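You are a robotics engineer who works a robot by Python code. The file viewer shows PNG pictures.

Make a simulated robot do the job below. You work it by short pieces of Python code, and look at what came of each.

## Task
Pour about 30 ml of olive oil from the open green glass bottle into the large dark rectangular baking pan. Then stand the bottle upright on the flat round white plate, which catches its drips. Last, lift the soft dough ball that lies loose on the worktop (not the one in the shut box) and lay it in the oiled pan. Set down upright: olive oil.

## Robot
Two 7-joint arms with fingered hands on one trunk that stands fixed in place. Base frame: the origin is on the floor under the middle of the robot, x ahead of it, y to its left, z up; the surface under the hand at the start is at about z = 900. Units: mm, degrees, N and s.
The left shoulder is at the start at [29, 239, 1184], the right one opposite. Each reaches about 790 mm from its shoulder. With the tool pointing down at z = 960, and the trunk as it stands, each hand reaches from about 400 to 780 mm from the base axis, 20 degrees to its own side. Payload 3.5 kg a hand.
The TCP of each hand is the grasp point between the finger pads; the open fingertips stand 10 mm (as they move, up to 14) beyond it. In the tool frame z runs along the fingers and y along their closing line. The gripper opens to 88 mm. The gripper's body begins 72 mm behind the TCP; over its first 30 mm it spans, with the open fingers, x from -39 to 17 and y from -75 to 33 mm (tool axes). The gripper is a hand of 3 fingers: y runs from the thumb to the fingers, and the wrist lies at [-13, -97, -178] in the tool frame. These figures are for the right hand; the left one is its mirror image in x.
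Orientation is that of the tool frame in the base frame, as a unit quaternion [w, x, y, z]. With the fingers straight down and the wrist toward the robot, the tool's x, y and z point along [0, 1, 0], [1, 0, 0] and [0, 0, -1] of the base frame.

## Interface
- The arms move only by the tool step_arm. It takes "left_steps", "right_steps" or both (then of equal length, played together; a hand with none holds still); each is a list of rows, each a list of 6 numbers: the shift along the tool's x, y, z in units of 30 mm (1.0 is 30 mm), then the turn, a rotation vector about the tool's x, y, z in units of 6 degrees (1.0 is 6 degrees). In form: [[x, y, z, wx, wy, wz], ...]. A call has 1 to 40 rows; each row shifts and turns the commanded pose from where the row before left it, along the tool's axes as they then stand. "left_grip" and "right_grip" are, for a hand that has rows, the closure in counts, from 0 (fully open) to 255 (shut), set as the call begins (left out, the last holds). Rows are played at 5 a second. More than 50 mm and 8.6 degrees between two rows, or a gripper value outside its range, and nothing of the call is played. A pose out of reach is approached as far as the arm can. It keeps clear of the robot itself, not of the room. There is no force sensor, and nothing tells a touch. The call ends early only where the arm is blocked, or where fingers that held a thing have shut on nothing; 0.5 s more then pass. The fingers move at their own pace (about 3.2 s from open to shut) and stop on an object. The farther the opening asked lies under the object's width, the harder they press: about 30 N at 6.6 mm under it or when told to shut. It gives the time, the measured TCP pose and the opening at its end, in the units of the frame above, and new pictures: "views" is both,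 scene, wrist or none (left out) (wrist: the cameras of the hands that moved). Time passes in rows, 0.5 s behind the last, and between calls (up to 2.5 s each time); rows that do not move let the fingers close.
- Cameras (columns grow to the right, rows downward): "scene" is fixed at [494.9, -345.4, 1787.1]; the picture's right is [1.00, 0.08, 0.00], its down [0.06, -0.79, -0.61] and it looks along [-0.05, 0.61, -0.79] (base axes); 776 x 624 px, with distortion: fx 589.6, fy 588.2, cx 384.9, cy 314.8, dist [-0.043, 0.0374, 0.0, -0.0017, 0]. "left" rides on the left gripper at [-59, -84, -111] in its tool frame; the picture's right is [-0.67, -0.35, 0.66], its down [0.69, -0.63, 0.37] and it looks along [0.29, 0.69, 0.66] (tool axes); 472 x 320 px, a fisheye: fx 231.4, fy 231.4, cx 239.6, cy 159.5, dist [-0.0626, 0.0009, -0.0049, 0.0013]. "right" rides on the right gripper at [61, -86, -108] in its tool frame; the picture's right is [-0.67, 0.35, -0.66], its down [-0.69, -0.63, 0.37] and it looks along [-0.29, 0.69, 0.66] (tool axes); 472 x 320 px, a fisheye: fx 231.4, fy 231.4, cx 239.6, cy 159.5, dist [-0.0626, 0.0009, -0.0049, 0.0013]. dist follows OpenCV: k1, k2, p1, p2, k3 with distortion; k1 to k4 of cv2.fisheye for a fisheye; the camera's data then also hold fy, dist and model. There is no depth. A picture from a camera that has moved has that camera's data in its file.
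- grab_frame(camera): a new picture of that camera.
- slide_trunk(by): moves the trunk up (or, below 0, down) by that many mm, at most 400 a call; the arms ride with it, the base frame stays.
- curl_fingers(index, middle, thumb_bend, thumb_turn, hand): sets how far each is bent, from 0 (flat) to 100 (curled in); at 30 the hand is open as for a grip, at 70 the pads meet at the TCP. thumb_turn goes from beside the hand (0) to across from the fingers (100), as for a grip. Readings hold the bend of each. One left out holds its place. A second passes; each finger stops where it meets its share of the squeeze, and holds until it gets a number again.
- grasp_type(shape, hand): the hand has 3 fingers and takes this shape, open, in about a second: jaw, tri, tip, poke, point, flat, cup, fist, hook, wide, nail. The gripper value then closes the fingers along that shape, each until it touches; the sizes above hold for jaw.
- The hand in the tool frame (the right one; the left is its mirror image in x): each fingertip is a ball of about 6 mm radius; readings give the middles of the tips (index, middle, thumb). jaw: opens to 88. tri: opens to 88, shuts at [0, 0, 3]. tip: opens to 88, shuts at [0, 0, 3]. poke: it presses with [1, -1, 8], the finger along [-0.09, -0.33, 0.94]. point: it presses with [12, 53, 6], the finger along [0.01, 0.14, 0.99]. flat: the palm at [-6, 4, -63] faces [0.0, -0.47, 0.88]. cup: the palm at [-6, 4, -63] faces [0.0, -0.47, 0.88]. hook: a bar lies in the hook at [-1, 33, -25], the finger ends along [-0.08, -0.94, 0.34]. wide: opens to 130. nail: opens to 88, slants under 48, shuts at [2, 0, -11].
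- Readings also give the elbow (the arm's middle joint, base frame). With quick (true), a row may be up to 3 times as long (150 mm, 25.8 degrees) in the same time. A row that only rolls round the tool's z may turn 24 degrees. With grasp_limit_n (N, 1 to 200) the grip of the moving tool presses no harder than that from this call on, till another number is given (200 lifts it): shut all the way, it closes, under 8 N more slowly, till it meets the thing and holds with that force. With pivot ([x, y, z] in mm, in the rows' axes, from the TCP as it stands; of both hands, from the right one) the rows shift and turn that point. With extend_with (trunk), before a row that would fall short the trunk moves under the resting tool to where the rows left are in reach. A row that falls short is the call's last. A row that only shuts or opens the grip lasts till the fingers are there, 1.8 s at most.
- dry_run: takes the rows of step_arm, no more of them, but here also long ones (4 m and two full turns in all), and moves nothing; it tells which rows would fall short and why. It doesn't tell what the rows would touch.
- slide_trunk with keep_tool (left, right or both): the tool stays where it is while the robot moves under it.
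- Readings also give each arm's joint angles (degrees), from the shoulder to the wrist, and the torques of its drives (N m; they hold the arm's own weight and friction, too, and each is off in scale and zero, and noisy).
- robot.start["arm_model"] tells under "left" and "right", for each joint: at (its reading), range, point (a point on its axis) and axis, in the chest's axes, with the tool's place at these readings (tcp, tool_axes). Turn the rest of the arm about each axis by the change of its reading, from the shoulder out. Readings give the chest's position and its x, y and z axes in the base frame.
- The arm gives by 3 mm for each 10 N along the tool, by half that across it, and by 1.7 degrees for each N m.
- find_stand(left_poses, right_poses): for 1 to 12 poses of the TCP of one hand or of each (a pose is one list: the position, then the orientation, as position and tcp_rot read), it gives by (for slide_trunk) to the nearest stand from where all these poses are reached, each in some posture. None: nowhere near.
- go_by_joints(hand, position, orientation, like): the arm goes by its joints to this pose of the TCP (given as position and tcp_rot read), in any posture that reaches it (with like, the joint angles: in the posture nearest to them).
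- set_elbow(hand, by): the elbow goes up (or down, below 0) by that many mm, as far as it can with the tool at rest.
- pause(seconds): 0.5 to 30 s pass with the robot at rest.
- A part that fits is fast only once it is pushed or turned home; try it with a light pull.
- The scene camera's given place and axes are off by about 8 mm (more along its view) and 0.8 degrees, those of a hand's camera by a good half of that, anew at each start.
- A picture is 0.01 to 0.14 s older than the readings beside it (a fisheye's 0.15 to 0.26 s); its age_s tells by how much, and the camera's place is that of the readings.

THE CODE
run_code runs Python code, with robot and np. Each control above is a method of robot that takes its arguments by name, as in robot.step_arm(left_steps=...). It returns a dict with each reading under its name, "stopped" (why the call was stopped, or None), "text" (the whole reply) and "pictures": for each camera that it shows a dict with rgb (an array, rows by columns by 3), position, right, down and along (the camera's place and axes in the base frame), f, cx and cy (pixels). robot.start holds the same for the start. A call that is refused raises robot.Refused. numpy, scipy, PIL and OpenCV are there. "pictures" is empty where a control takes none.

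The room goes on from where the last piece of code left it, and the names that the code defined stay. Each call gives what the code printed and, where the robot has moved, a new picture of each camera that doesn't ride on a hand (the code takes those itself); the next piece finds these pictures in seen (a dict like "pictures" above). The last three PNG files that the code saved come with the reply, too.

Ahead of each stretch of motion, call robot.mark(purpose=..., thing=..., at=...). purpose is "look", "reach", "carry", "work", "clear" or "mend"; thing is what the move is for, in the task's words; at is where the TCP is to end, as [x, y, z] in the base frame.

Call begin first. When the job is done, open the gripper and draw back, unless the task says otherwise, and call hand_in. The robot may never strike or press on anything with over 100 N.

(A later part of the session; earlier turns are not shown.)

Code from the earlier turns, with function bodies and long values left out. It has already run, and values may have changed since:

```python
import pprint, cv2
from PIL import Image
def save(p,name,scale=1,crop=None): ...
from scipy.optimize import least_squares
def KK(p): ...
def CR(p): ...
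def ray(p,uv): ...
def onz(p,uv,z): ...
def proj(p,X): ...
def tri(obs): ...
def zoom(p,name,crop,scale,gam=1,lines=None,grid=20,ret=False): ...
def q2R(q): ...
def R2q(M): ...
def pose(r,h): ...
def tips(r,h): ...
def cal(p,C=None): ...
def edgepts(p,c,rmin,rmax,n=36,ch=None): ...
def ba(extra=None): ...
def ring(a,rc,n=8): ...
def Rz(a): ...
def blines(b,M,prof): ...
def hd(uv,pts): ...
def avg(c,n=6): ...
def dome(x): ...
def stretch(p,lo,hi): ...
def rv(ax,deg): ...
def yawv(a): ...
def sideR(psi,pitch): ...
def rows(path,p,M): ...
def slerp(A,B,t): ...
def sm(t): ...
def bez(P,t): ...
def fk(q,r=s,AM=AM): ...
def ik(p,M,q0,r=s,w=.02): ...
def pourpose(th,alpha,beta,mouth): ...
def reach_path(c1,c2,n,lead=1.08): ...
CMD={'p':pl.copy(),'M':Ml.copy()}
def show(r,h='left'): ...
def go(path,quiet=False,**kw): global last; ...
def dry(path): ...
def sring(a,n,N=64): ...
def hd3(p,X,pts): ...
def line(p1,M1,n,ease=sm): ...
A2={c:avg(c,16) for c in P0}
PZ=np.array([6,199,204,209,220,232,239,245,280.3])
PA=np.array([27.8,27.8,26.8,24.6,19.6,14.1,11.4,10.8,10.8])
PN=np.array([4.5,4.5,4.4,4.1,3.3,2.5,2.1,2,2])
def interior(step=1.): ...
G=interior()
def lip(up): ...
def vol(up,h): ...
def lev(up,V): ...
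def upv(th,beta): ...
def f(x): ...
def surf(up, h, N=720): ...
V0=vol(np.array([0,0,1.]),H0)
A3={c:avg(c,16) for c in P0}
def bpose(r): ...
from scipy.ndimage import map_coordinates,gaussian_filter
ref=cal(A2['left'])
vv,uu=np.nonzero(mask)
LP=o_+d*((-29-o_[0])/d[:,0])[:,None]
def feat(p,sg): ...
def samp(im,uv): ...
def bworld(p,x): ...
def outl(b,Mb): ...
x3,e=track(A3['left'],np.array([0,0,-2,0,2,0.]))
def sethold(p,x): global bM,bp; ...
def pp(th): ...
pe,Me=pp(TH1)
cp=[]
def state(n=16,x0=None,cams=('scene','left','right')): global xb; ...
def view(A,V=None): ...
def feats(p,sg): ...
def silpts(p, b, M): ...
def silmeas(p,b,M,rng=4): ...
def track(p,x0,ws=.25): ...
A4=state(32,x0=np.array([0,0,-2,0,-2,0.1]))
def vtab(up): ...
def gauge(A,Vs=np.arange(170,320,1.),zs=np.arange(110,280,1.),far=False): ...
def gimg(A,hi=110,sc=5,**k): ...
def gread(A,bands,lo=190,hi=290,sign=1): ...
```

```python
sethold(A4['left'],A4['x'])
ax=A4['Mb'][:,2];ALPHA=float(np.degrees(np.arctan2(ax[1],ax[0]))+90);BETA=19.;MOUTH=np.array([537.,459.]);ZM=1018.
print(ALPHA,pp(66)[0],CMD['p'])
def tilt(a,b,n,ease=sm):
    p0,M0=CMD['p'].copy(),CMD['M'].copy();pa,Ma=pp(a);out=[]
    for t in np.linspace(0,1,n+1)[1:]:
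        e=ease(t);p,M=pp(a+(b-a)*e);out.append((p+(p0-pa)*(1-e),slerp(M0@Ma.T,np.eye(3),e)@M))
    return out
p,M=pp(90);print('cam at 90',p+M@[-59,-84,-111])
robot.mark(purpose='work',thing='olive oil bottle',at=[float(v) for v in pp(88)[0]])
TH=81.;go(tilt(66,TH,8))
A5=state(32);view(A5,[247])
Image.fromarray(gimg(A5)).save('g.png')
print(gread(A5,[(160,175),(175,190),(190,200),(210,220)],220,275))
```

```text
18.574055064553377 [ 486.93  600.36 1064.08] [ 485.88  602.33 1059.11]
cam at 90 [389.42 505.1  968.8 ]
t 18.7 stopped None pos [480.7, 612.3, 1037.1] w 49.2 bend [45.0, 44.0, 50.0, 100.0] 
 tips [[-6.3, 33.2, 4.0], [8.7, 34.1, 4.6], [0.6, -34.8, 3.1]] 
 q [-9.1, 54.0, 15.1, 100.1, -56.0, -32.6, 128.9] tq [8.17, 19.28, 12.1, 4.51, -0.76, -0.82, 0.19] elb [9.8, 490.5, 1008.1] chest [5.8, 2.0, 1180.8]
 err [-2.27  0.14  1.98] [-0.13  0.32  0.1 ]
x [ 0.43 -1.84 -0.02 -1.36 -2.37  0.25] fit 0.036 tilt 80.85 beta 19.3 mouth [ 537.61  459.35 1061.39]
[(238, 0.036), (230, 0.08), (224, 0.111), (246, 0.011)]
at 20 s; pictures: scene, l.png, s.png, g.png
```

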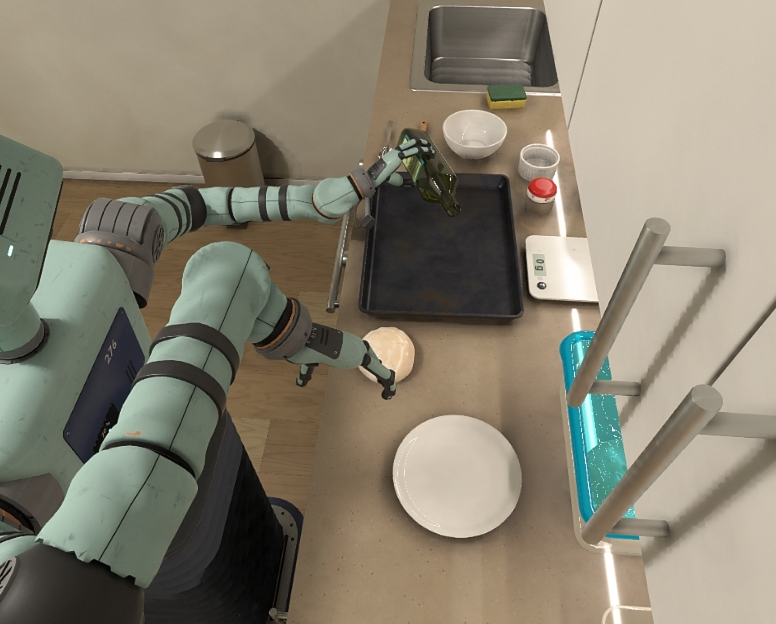

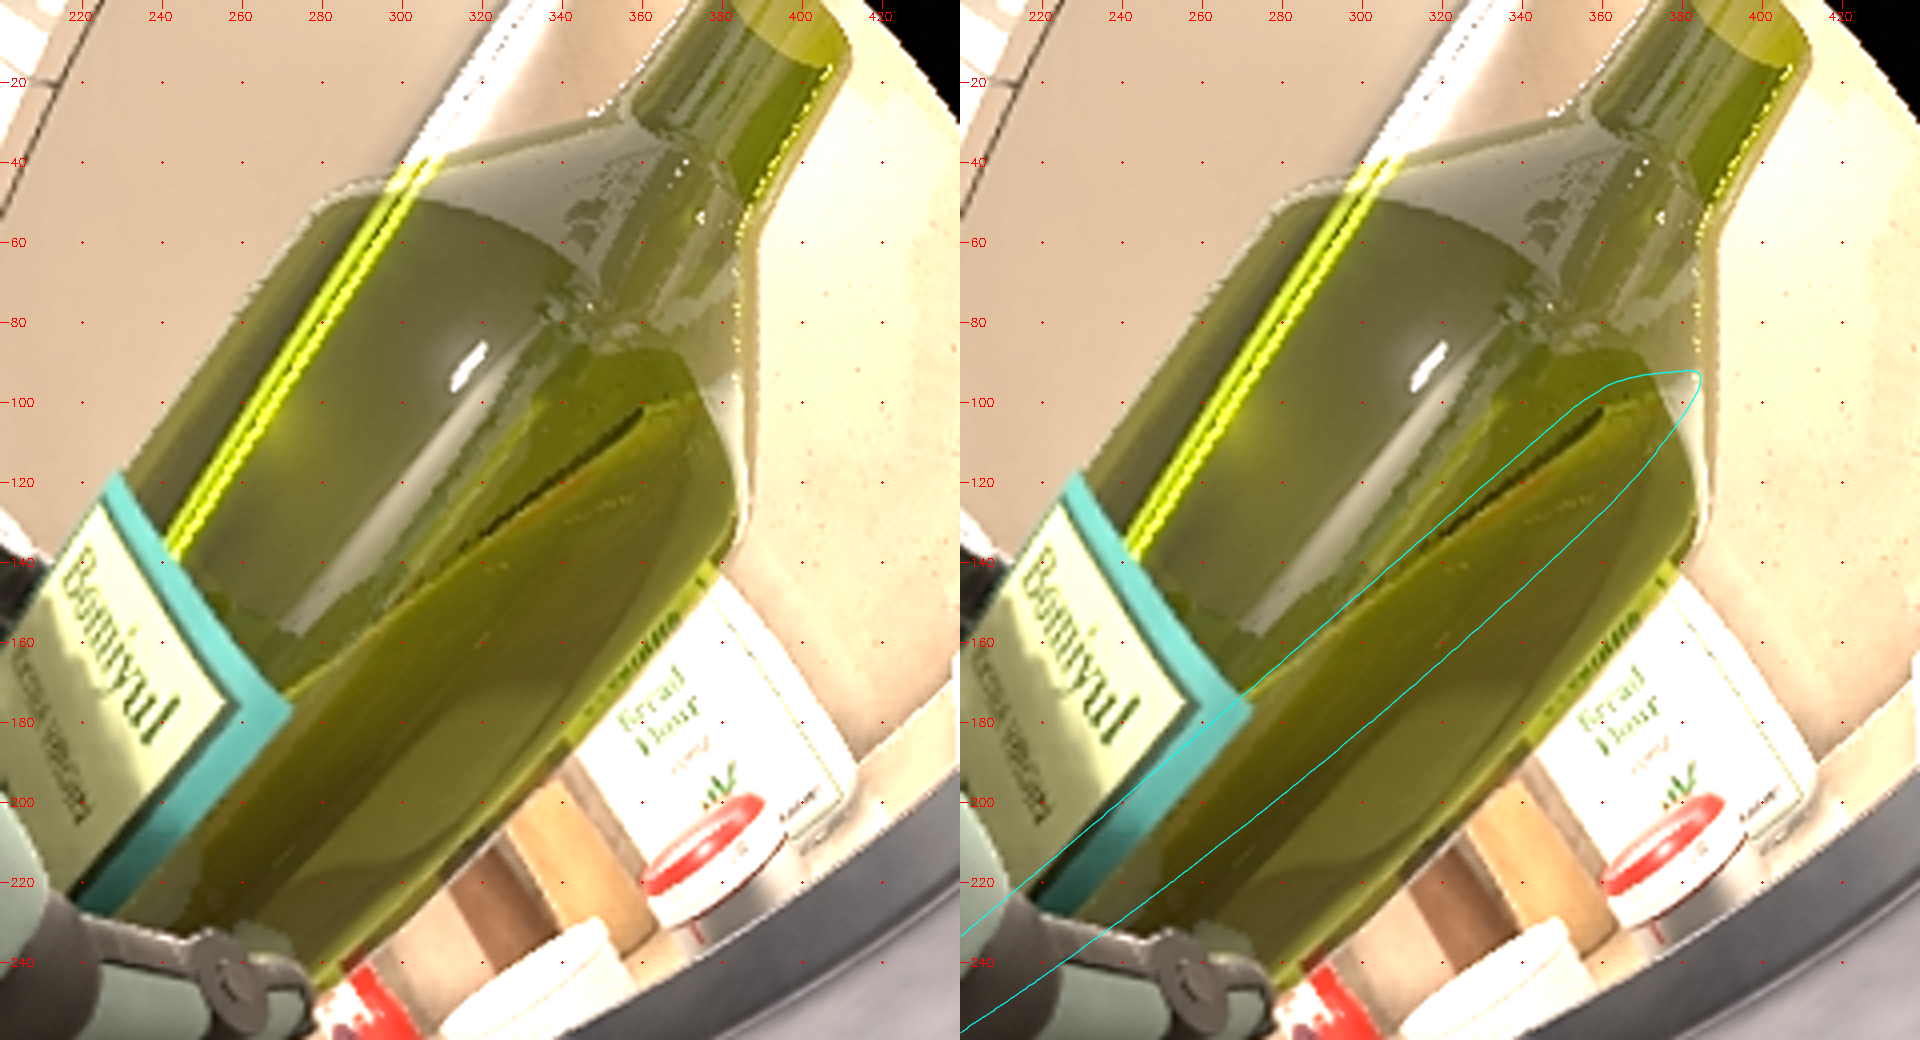

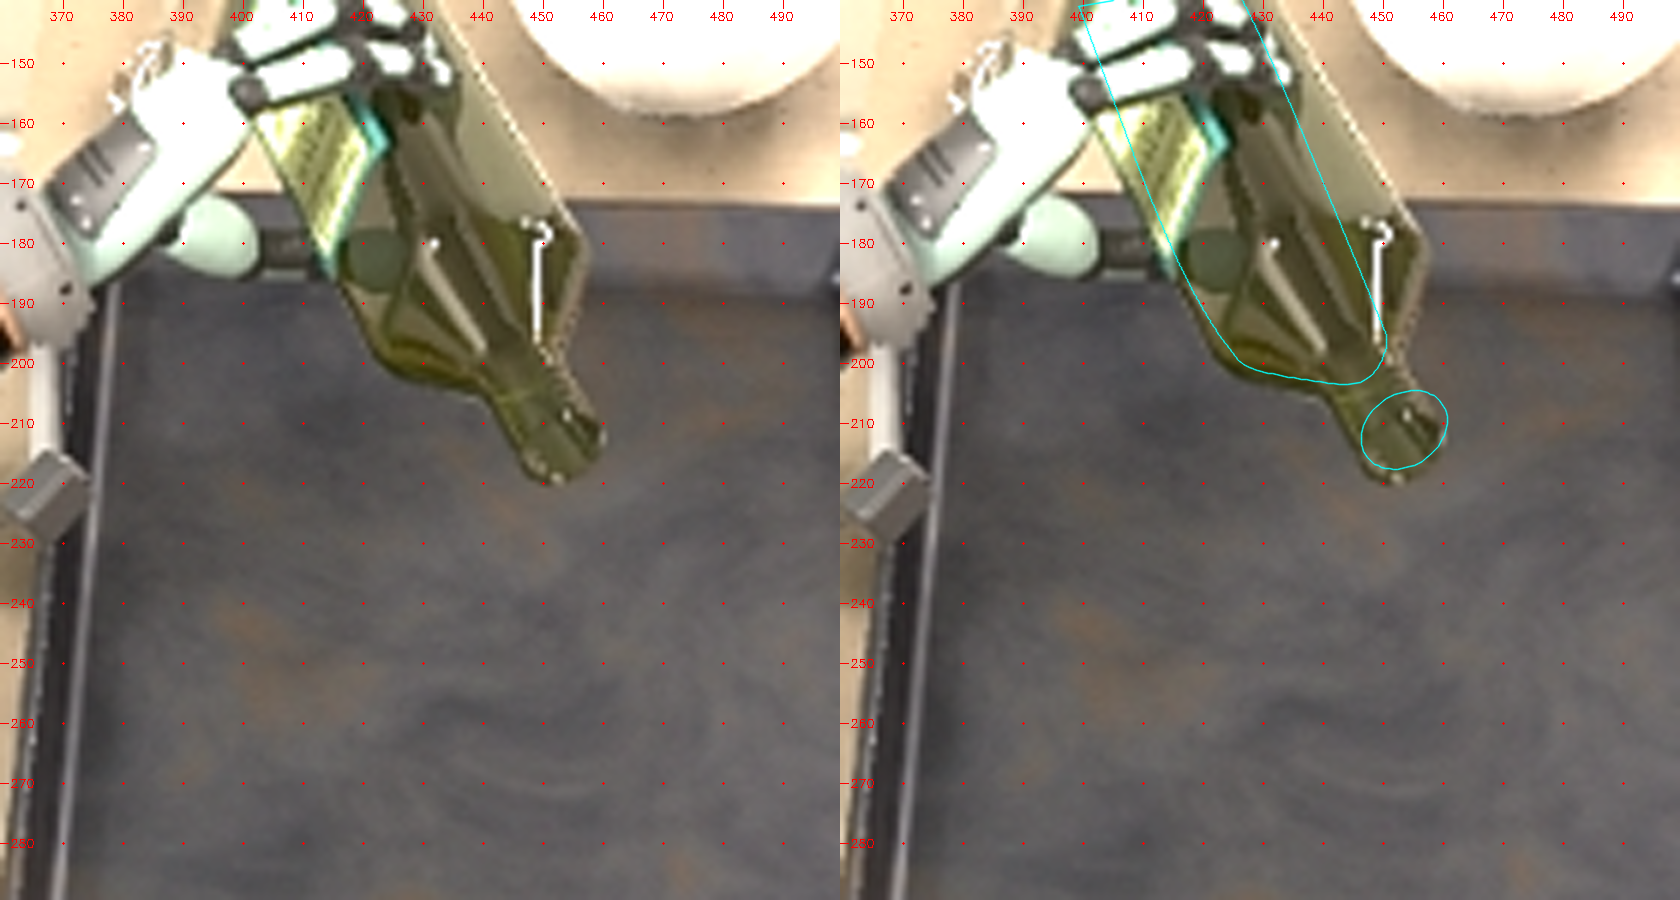

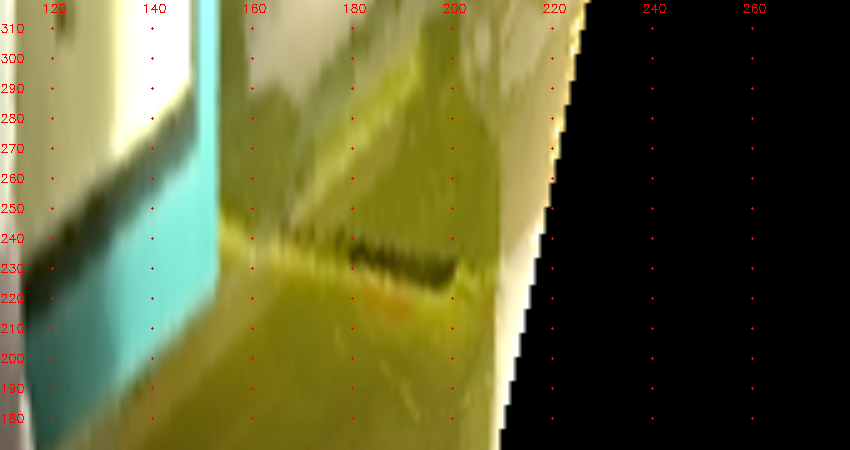

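```python
import time
t0=time.time();g=robot.grab_frame(camera='left');print(time.time()-t0,g['text'],[k for k in g])
A6=state(32);view(A6,[247])
Image.fromarray(np.vstack([gimg(A6),gimg(A6,far=True)])).save('g.png')
print(gread(A6,[(160,175),(175,190),(190,200),(210,220)],220,275))
```

```text
0.37926220893859863 taken ['stopped', 'text', 'taken', 'pictures']
x [ 0.47 -1.77 -0.05 -1.39 -2.39  0.28] fit 0.036 tilt 80.82 beta 19.2 mouth [ 537.64  459.41 1061.52]
[(238, 0.039), (230, 0.09), (224, 0.124), (231, 0.009)]
at 20 s; pictures: l.png, s.png, g.png
```

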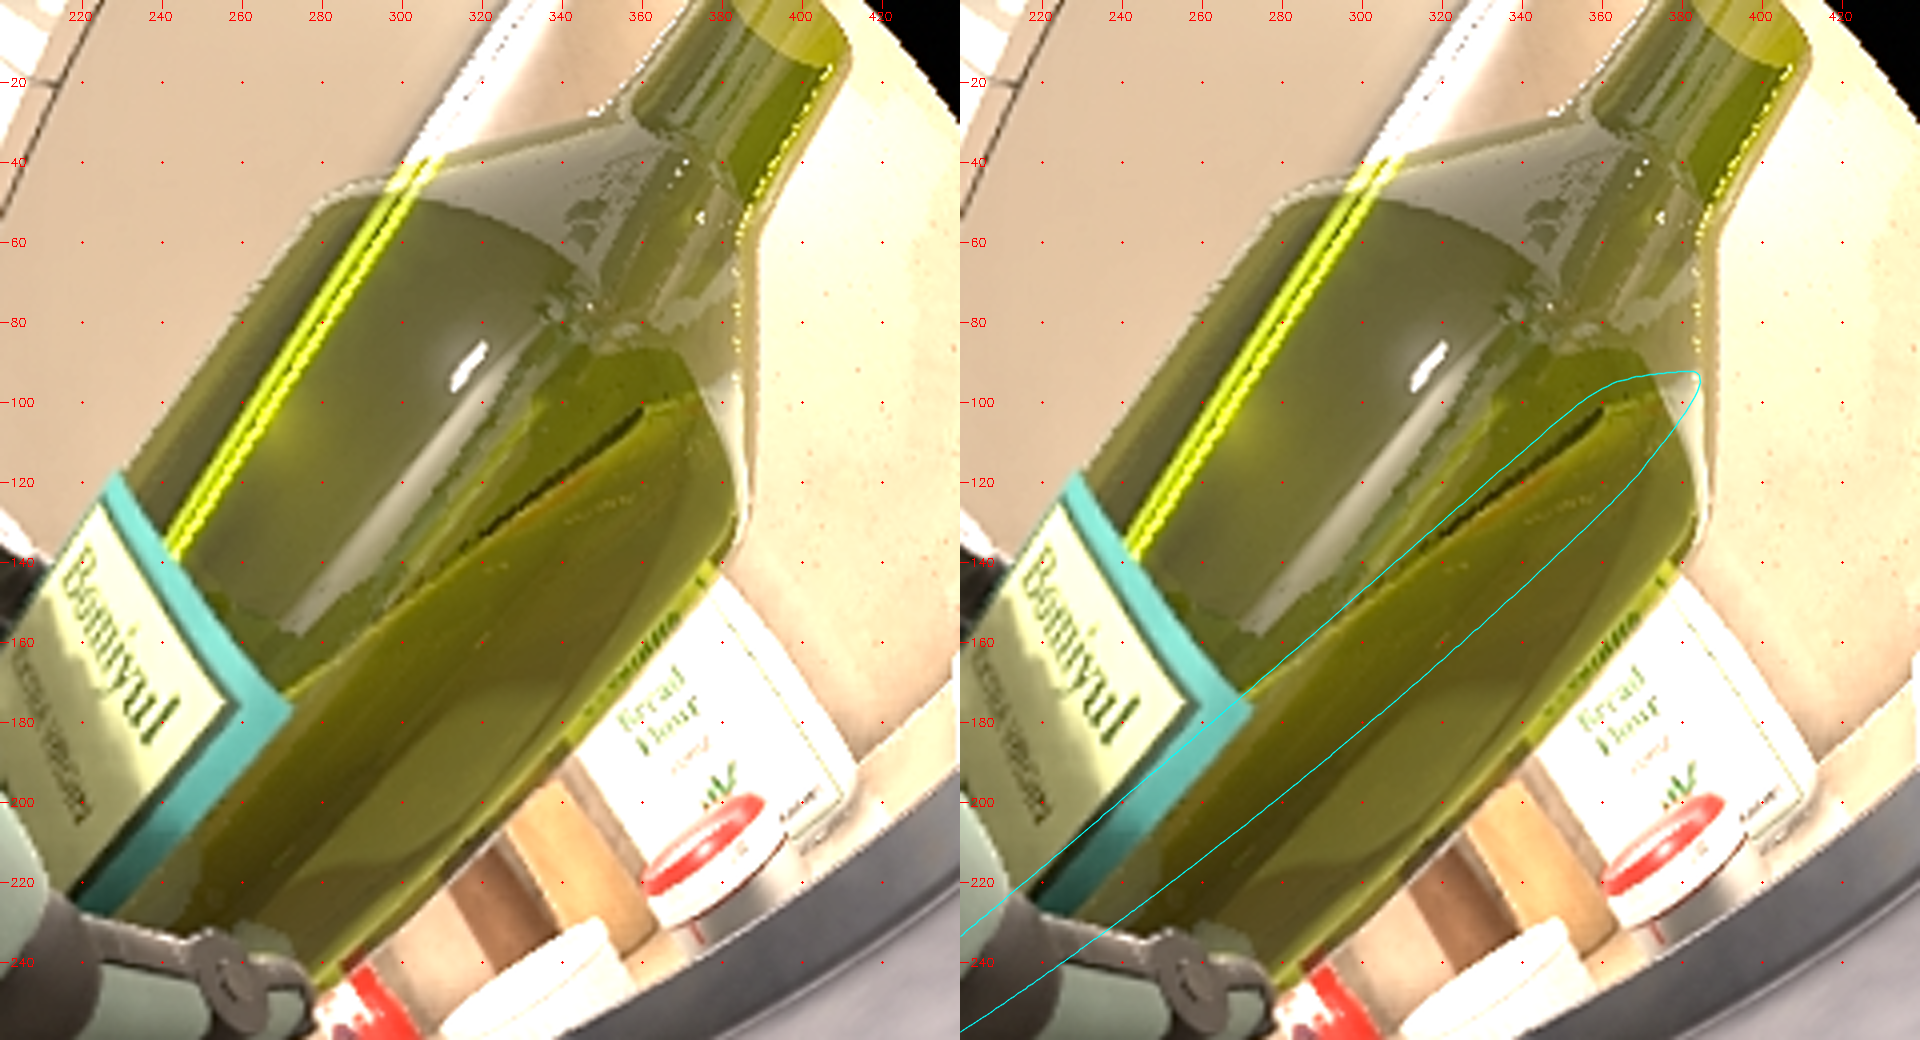

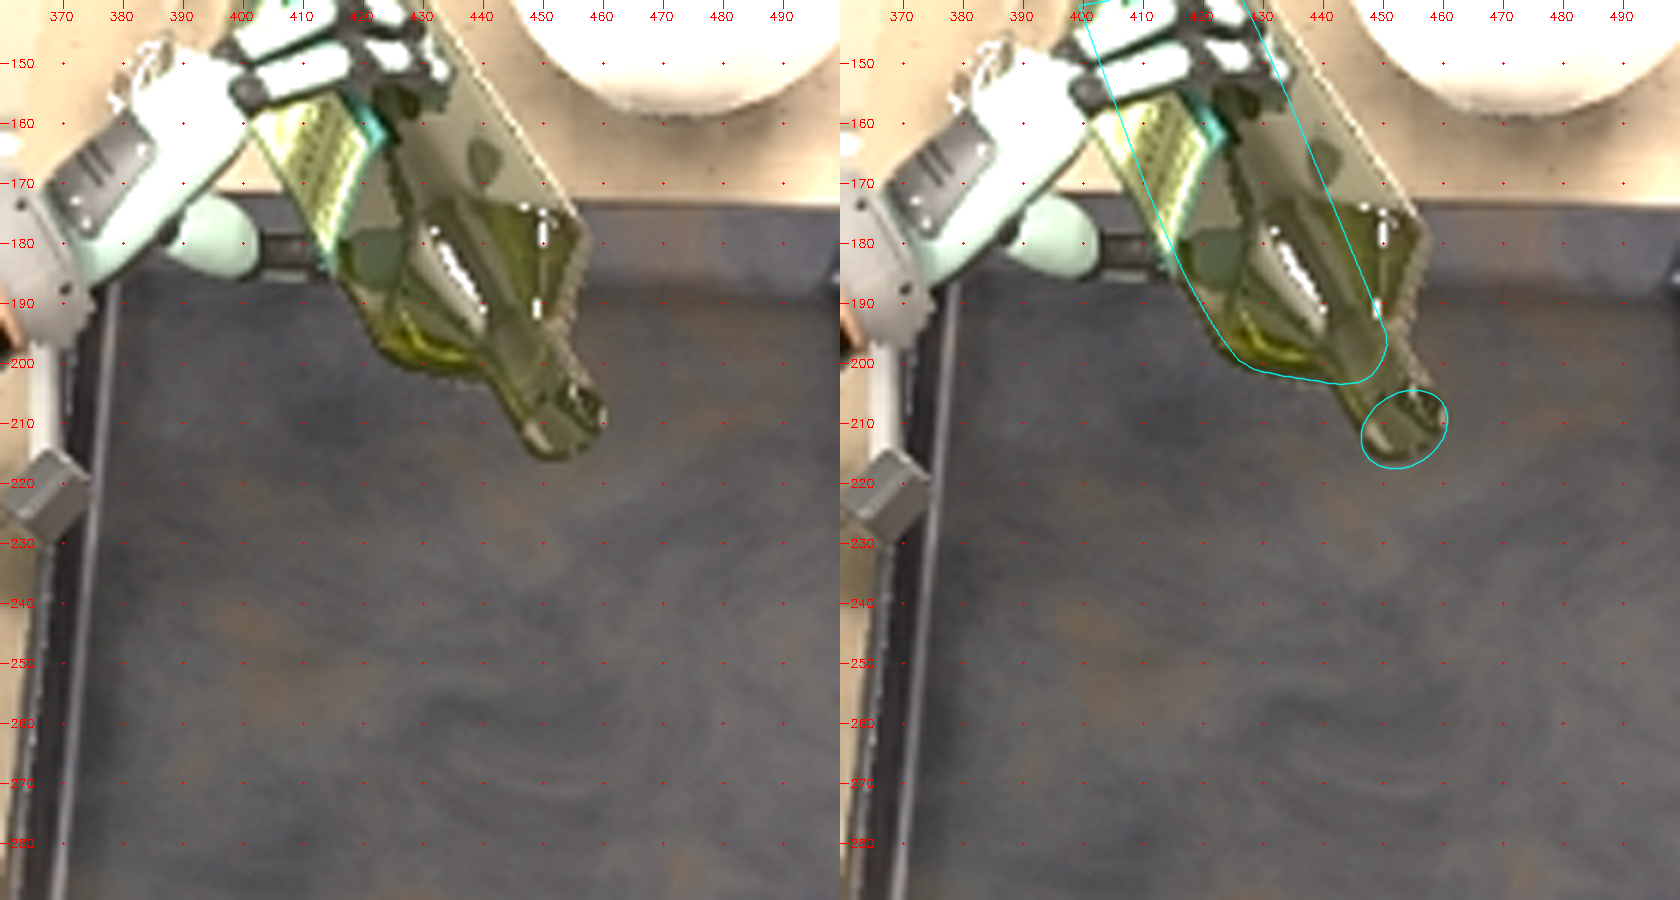

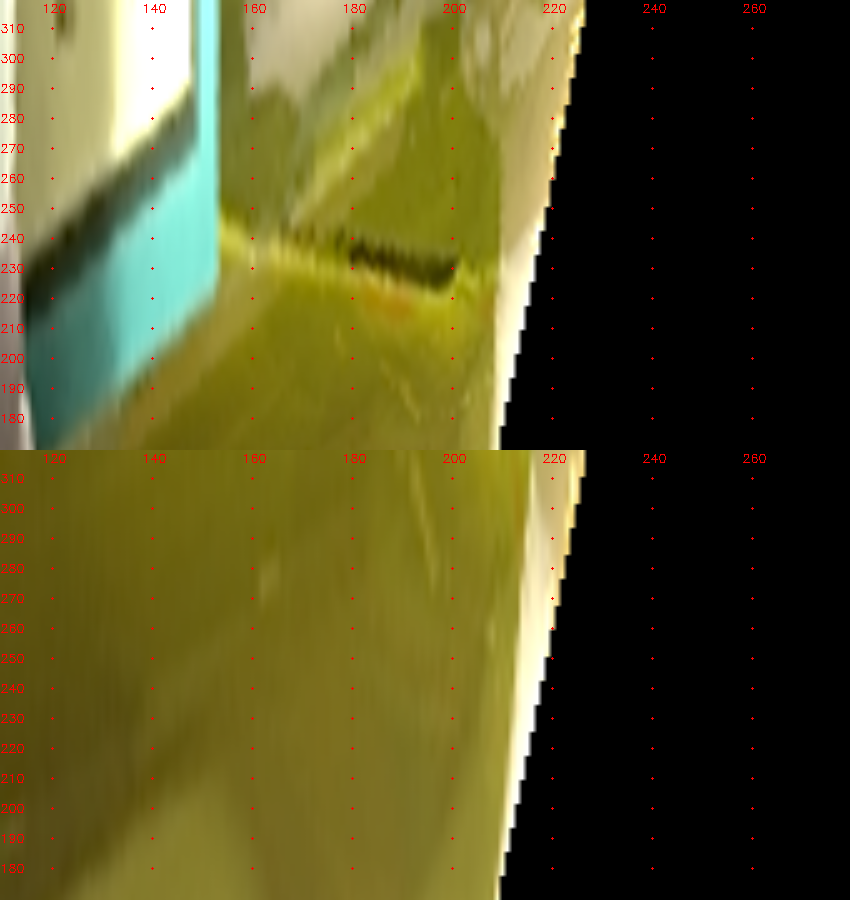

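```python
last=robot.pause(seconds=1.0);show(last)
A7=state(6)
Image.fromarray(np.vstack([gimg(A6),gimg(A7)])).save('g.png')
print(gread(A7,[(160,175),(175,190),(190,200),(210,220)],220,275))
PAN=np.array([[372,317,931],[677,325,931],[668,738,931],[361,731,931],[372,317,931.]])
ls=[np.linspace(a,b,30) for a,b in zip(PAN[1:3],PAN[2:4])]
c=cal(A7['left'])['position']
ls+=[np.array([c+1000*yawv(a) for a in range(-40,80)])]
ls+=[np.linspace([640,300,1402],[640,900,1402],30)]
zoom(cal(A7['left']),'l.png',(0,0,472,320),3,.7,ls)
Image.fromarray(np.hstack([zoom(stretch(cal(A['scene']),0,200),'',(380,115,470,230),6,.8,None,10,True) for A in (A5,A6,A7)])).save('s.png')
```

```text
t 20.7 stopped None pos [480.7, 612.3, 1037.2] w 49.2 bend [45.0, 45.0, 50.0, 99.0] 
 tips [[-4.2, 33.3, 3.4], [9.9, 34.5, 4.5], [-1.8, -35.8, 3.1]] 
 q [-9.1, 54.0, 15.1, 100.2, -55.9, -32.6, 128.8] tq [8.73, 18.32, 11.87, 4.73, -0.74, -0.92, 0.12] elb [12.3, 488.9, 1007.1] chest [5.8, 2.0, 1180.8]
 err [-2.27  0.14  2.08] [-0.21  0.37  0.06]
x [ 0.56 -1.66 -0.03 -1.52 -2.43  0.38] fit 0.036 tilt 80.68 beta 19.1 mouth [ 537.75  459.41 1062.  ]
[(256, 0.046), (253, 0.061), (251, 0.154), (261, 0.022)]
at 21 s; pictures: scene, g.png, l.png, s.png
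```

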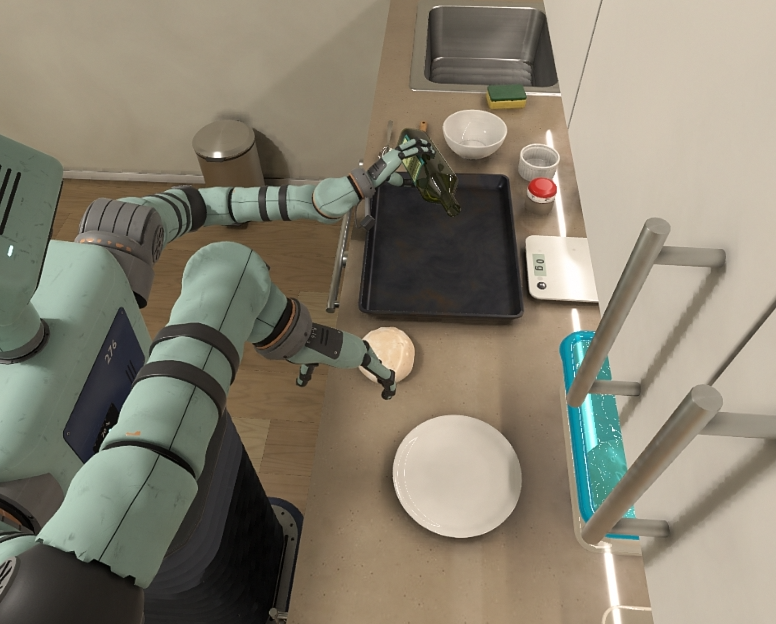

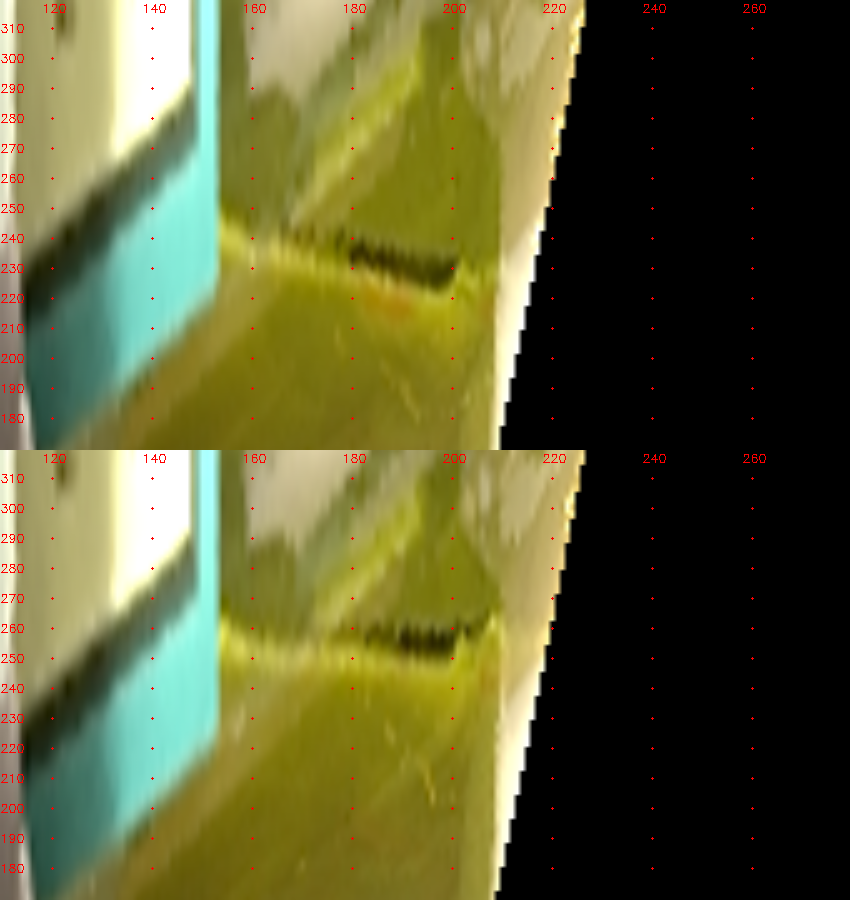

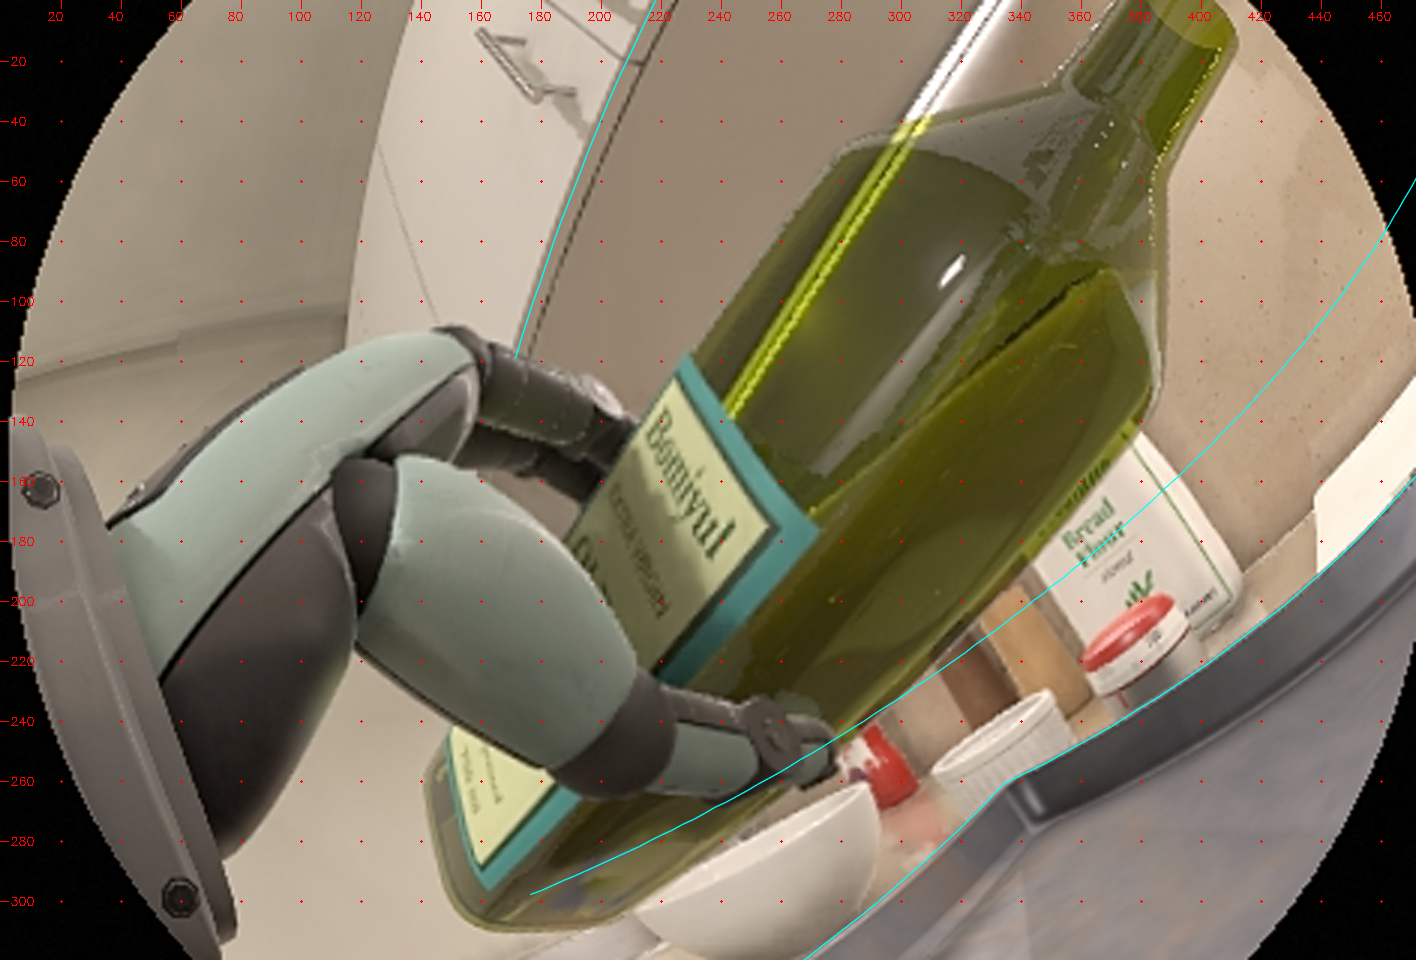

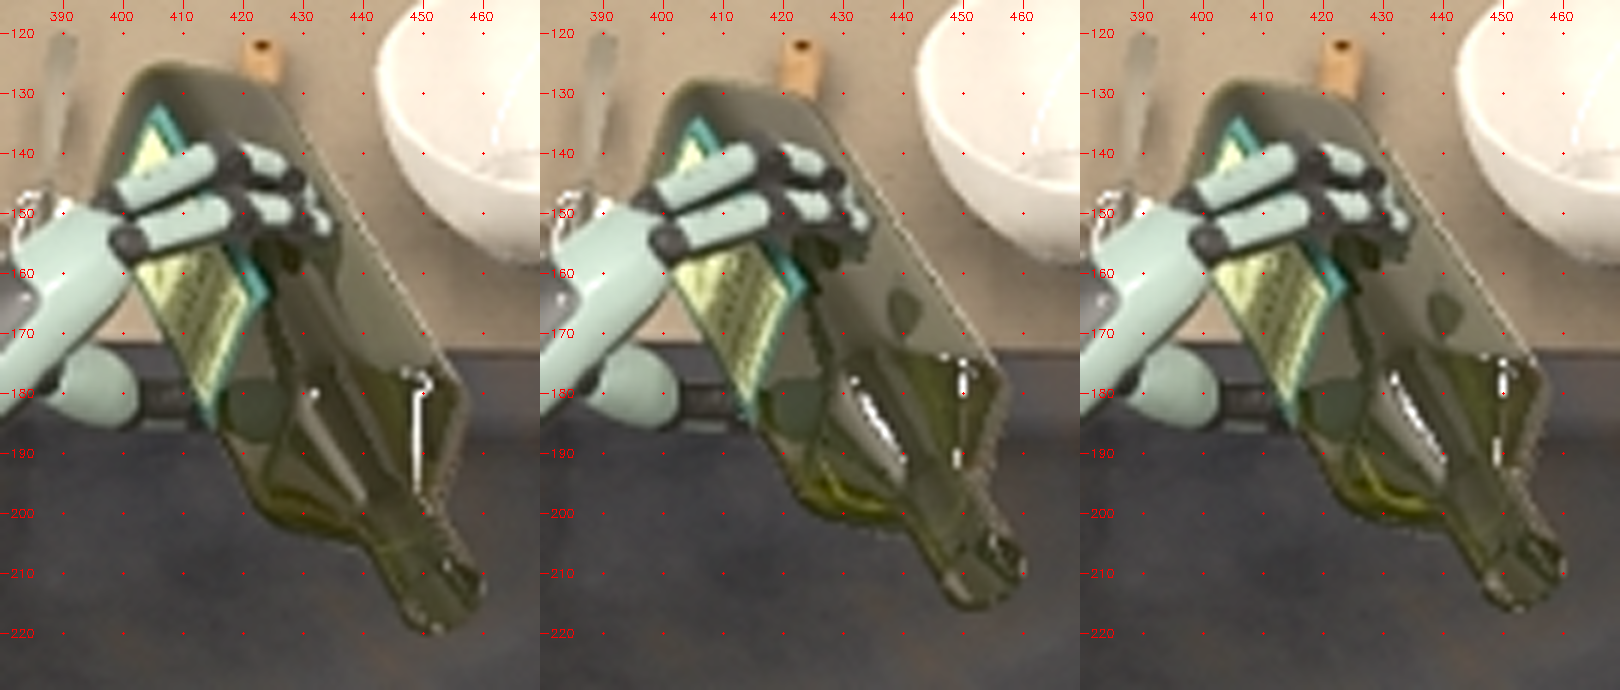

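```python
LOG=[]
def rec(r,th):
    A={'r':r,'th':th,'t':r['t']}
    for c,p in r['pictures'].items(): A[c]=dict(p,cam=c)
    LOG.append(A);return A
def ana(A):
    global xb
    xb,e=track(A['left'],xb);b,Mb=bworld(cal(A['left']),xb);up=Mb[2];A.update(x=xb,b=b,Mb=Mb,up=up,tilt=np.degrees(np.arccos(up[2])))
    print(A.get('t'),'cmd',A.get('th'),'x',xb,'fit',round(e,3),'tilt',round(A['tilt'],2),'tipx',np.array(A['r']['left_fingertips'])[:,0] if 'r' in A else '')
lin=lambda t:t
for th in (82.5,84.):
    rec(go(tilt(TH,th,6),quiet=True,views='both'),th);TH=th
for i in range(5):
    LOG.append({'left':dict(robot.grab_frame(camera='left')['pictures']['left'],cam='left'),'th':TH})
for A in LOG: ana(A)
Image.fromarray(np.vstack([np.hstack([gimg(LOG[i],sc=4) for i in k]) for k in ((0,1),(3,6))])).save('g.png')
view(LOG[-1],[252])
```

```text
22.0 cmd 82.5 x [ 0.43 -1.65 -0.62 -0.57 -2.09  0.2 ] fit 0.037 tilt 83.09 tipx [-4.2  9.9 -0.8]
23.3 cmd 84.0 x [ 0.52 -1.51 -0.66 -0.46 -1.46  0.27] fit 0.039 tilt 84.77 tipx [-4.2  9.9 -0.8]
None cmd 84.0 x [ 0.58 -1.4  -0.74 -0.5  -1.6   0.34] fit 0.038 tilt 84.69 tipx 
None cmd 84.0 x [ 0.55 -1.48 -0.67 -0.41 -1.39  0.28] fit 0.038 tilt 84.85 tipx 
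None cmd 84.0 x [ 0.52 -1.54 -0.65 -0.41 -1.34  0.23] fit 0.038 tilt 84.88 tipx 
None cmd 84.0 x [ 0.52 -1.5  -0.65 -0.43 -1.51  0.29] fit 0.038 tilt 84.8 tipx 
None cmd 84.0 x [ 0.53 -1.49 -0.67 -0.44 -1.46  0.28] fit 0.038 tilt 84.81 tipx 
Traceback (most recent call last):
  File "code24", line 18, in <module>
    view(LOG[-1],[252])
    ~~~~^^^^^^^^^^^^^^^
  File "code18", line 15, in view
    Image.fromarray(np.hstack([zoom(stretch(cal(A['scene']),0,130),'',(360,140,500,290),6,.9,l,10,True) for l in (None,ls+outl(A['b'],A['Mb'])[2:])])).save('s.png')
                                                ~^^^^^^^^^
KeyError: 'scene'
at 24 s; pictures: scene, g.png, l.png
```

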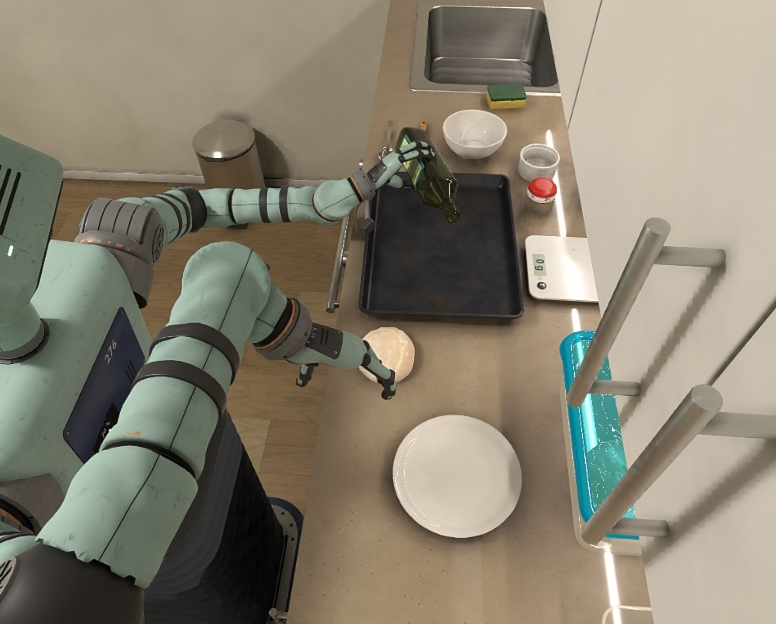

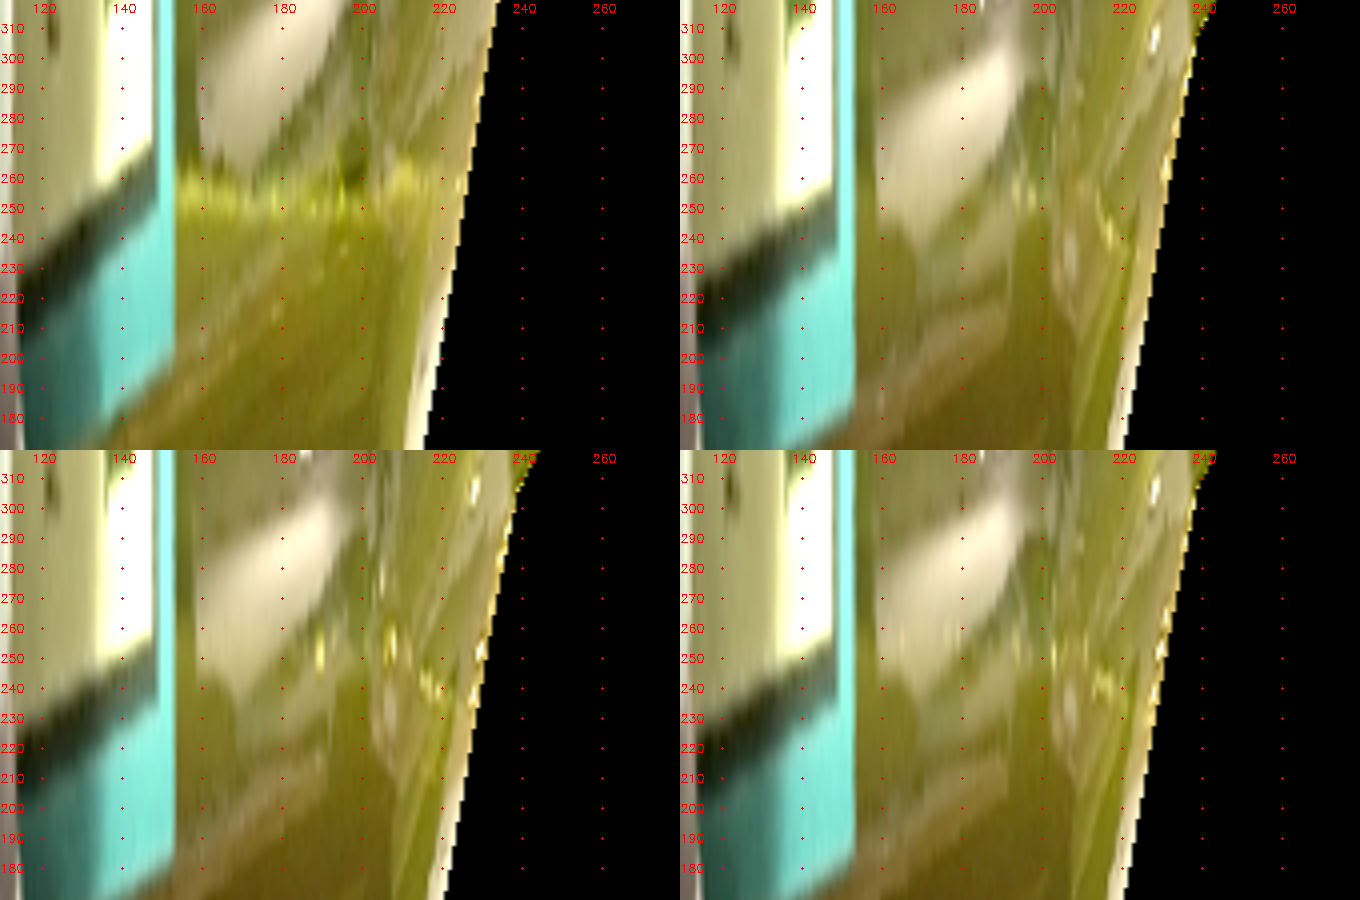

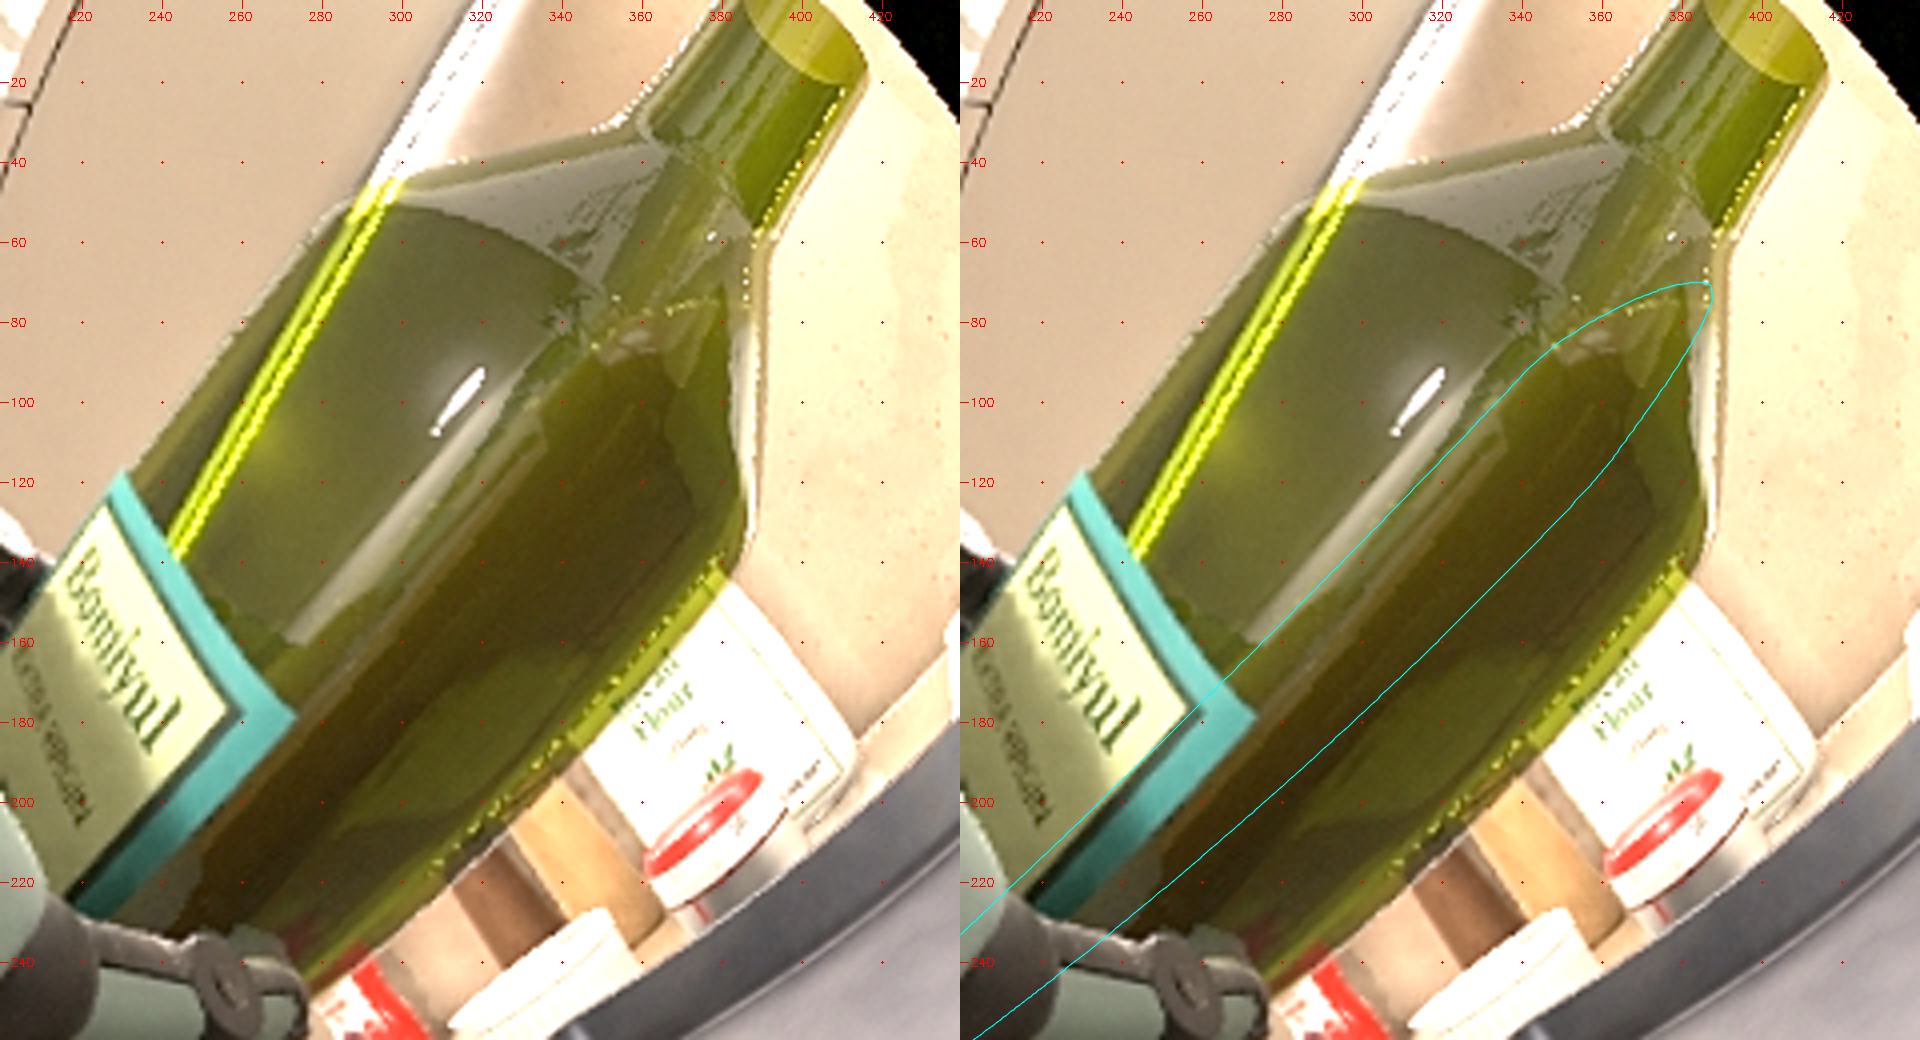

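```python
A8=state(24)
def chroma(im):
    l=(np.clip(im,0,255)/255)**2.2
    return [l[...,0]-1.35*l[...,2],l[...,1]-1.2*l[...,2],(l[...,0]-1.35*l[...,2]+1e-4)/(np.maximum(l[...,1]-1.2*l[...,2],1e-3))]
def gray(a,lo,hi): return np.repeat((np.clip((a-lo)/(hi-lo),0,1)*255)[...,None],3,2)
c=chroma(A8['left']['rgb'])
ls=[surf(A8['up'],lev(A8['up'],252))@A8['Mb'].T+A8['b']]
Image.fromarray(np.hstack([zoom(dict(cal(A8['left']),rgb=gray(a,lo,hi)),'',(240,0,430,200),4,1,None,20,True) for a,lo,hi in ((c[0],0,.06),(c[2],.7,1.5))])).save('l.png')
def gch(A,k,lo,hi,sc=4):
    B=dict(A);B['left']=dict(A['left'],rgb=gray(chroma(A['left']['rgb'].astype(float))[k],lo,hi));return gimg(B,hi=255,sc=sc)
Image.fromarray(np.vstack([np.hstack([gimg(A,sc=3),gch(A,0,0,.08,3),gch(A,2,.7,1.5,3)]) for A in (A7,A8)])).save('g.png')
```

```text
x [ 0.54 -1.5  -0.67 -0.43 -1.43  0.26] fit 0.037 tilt 84.83 beta 19.2 mouth [ 539.97  459.86 1043.42]
at 25 s; pictures: l.png, g.png
```

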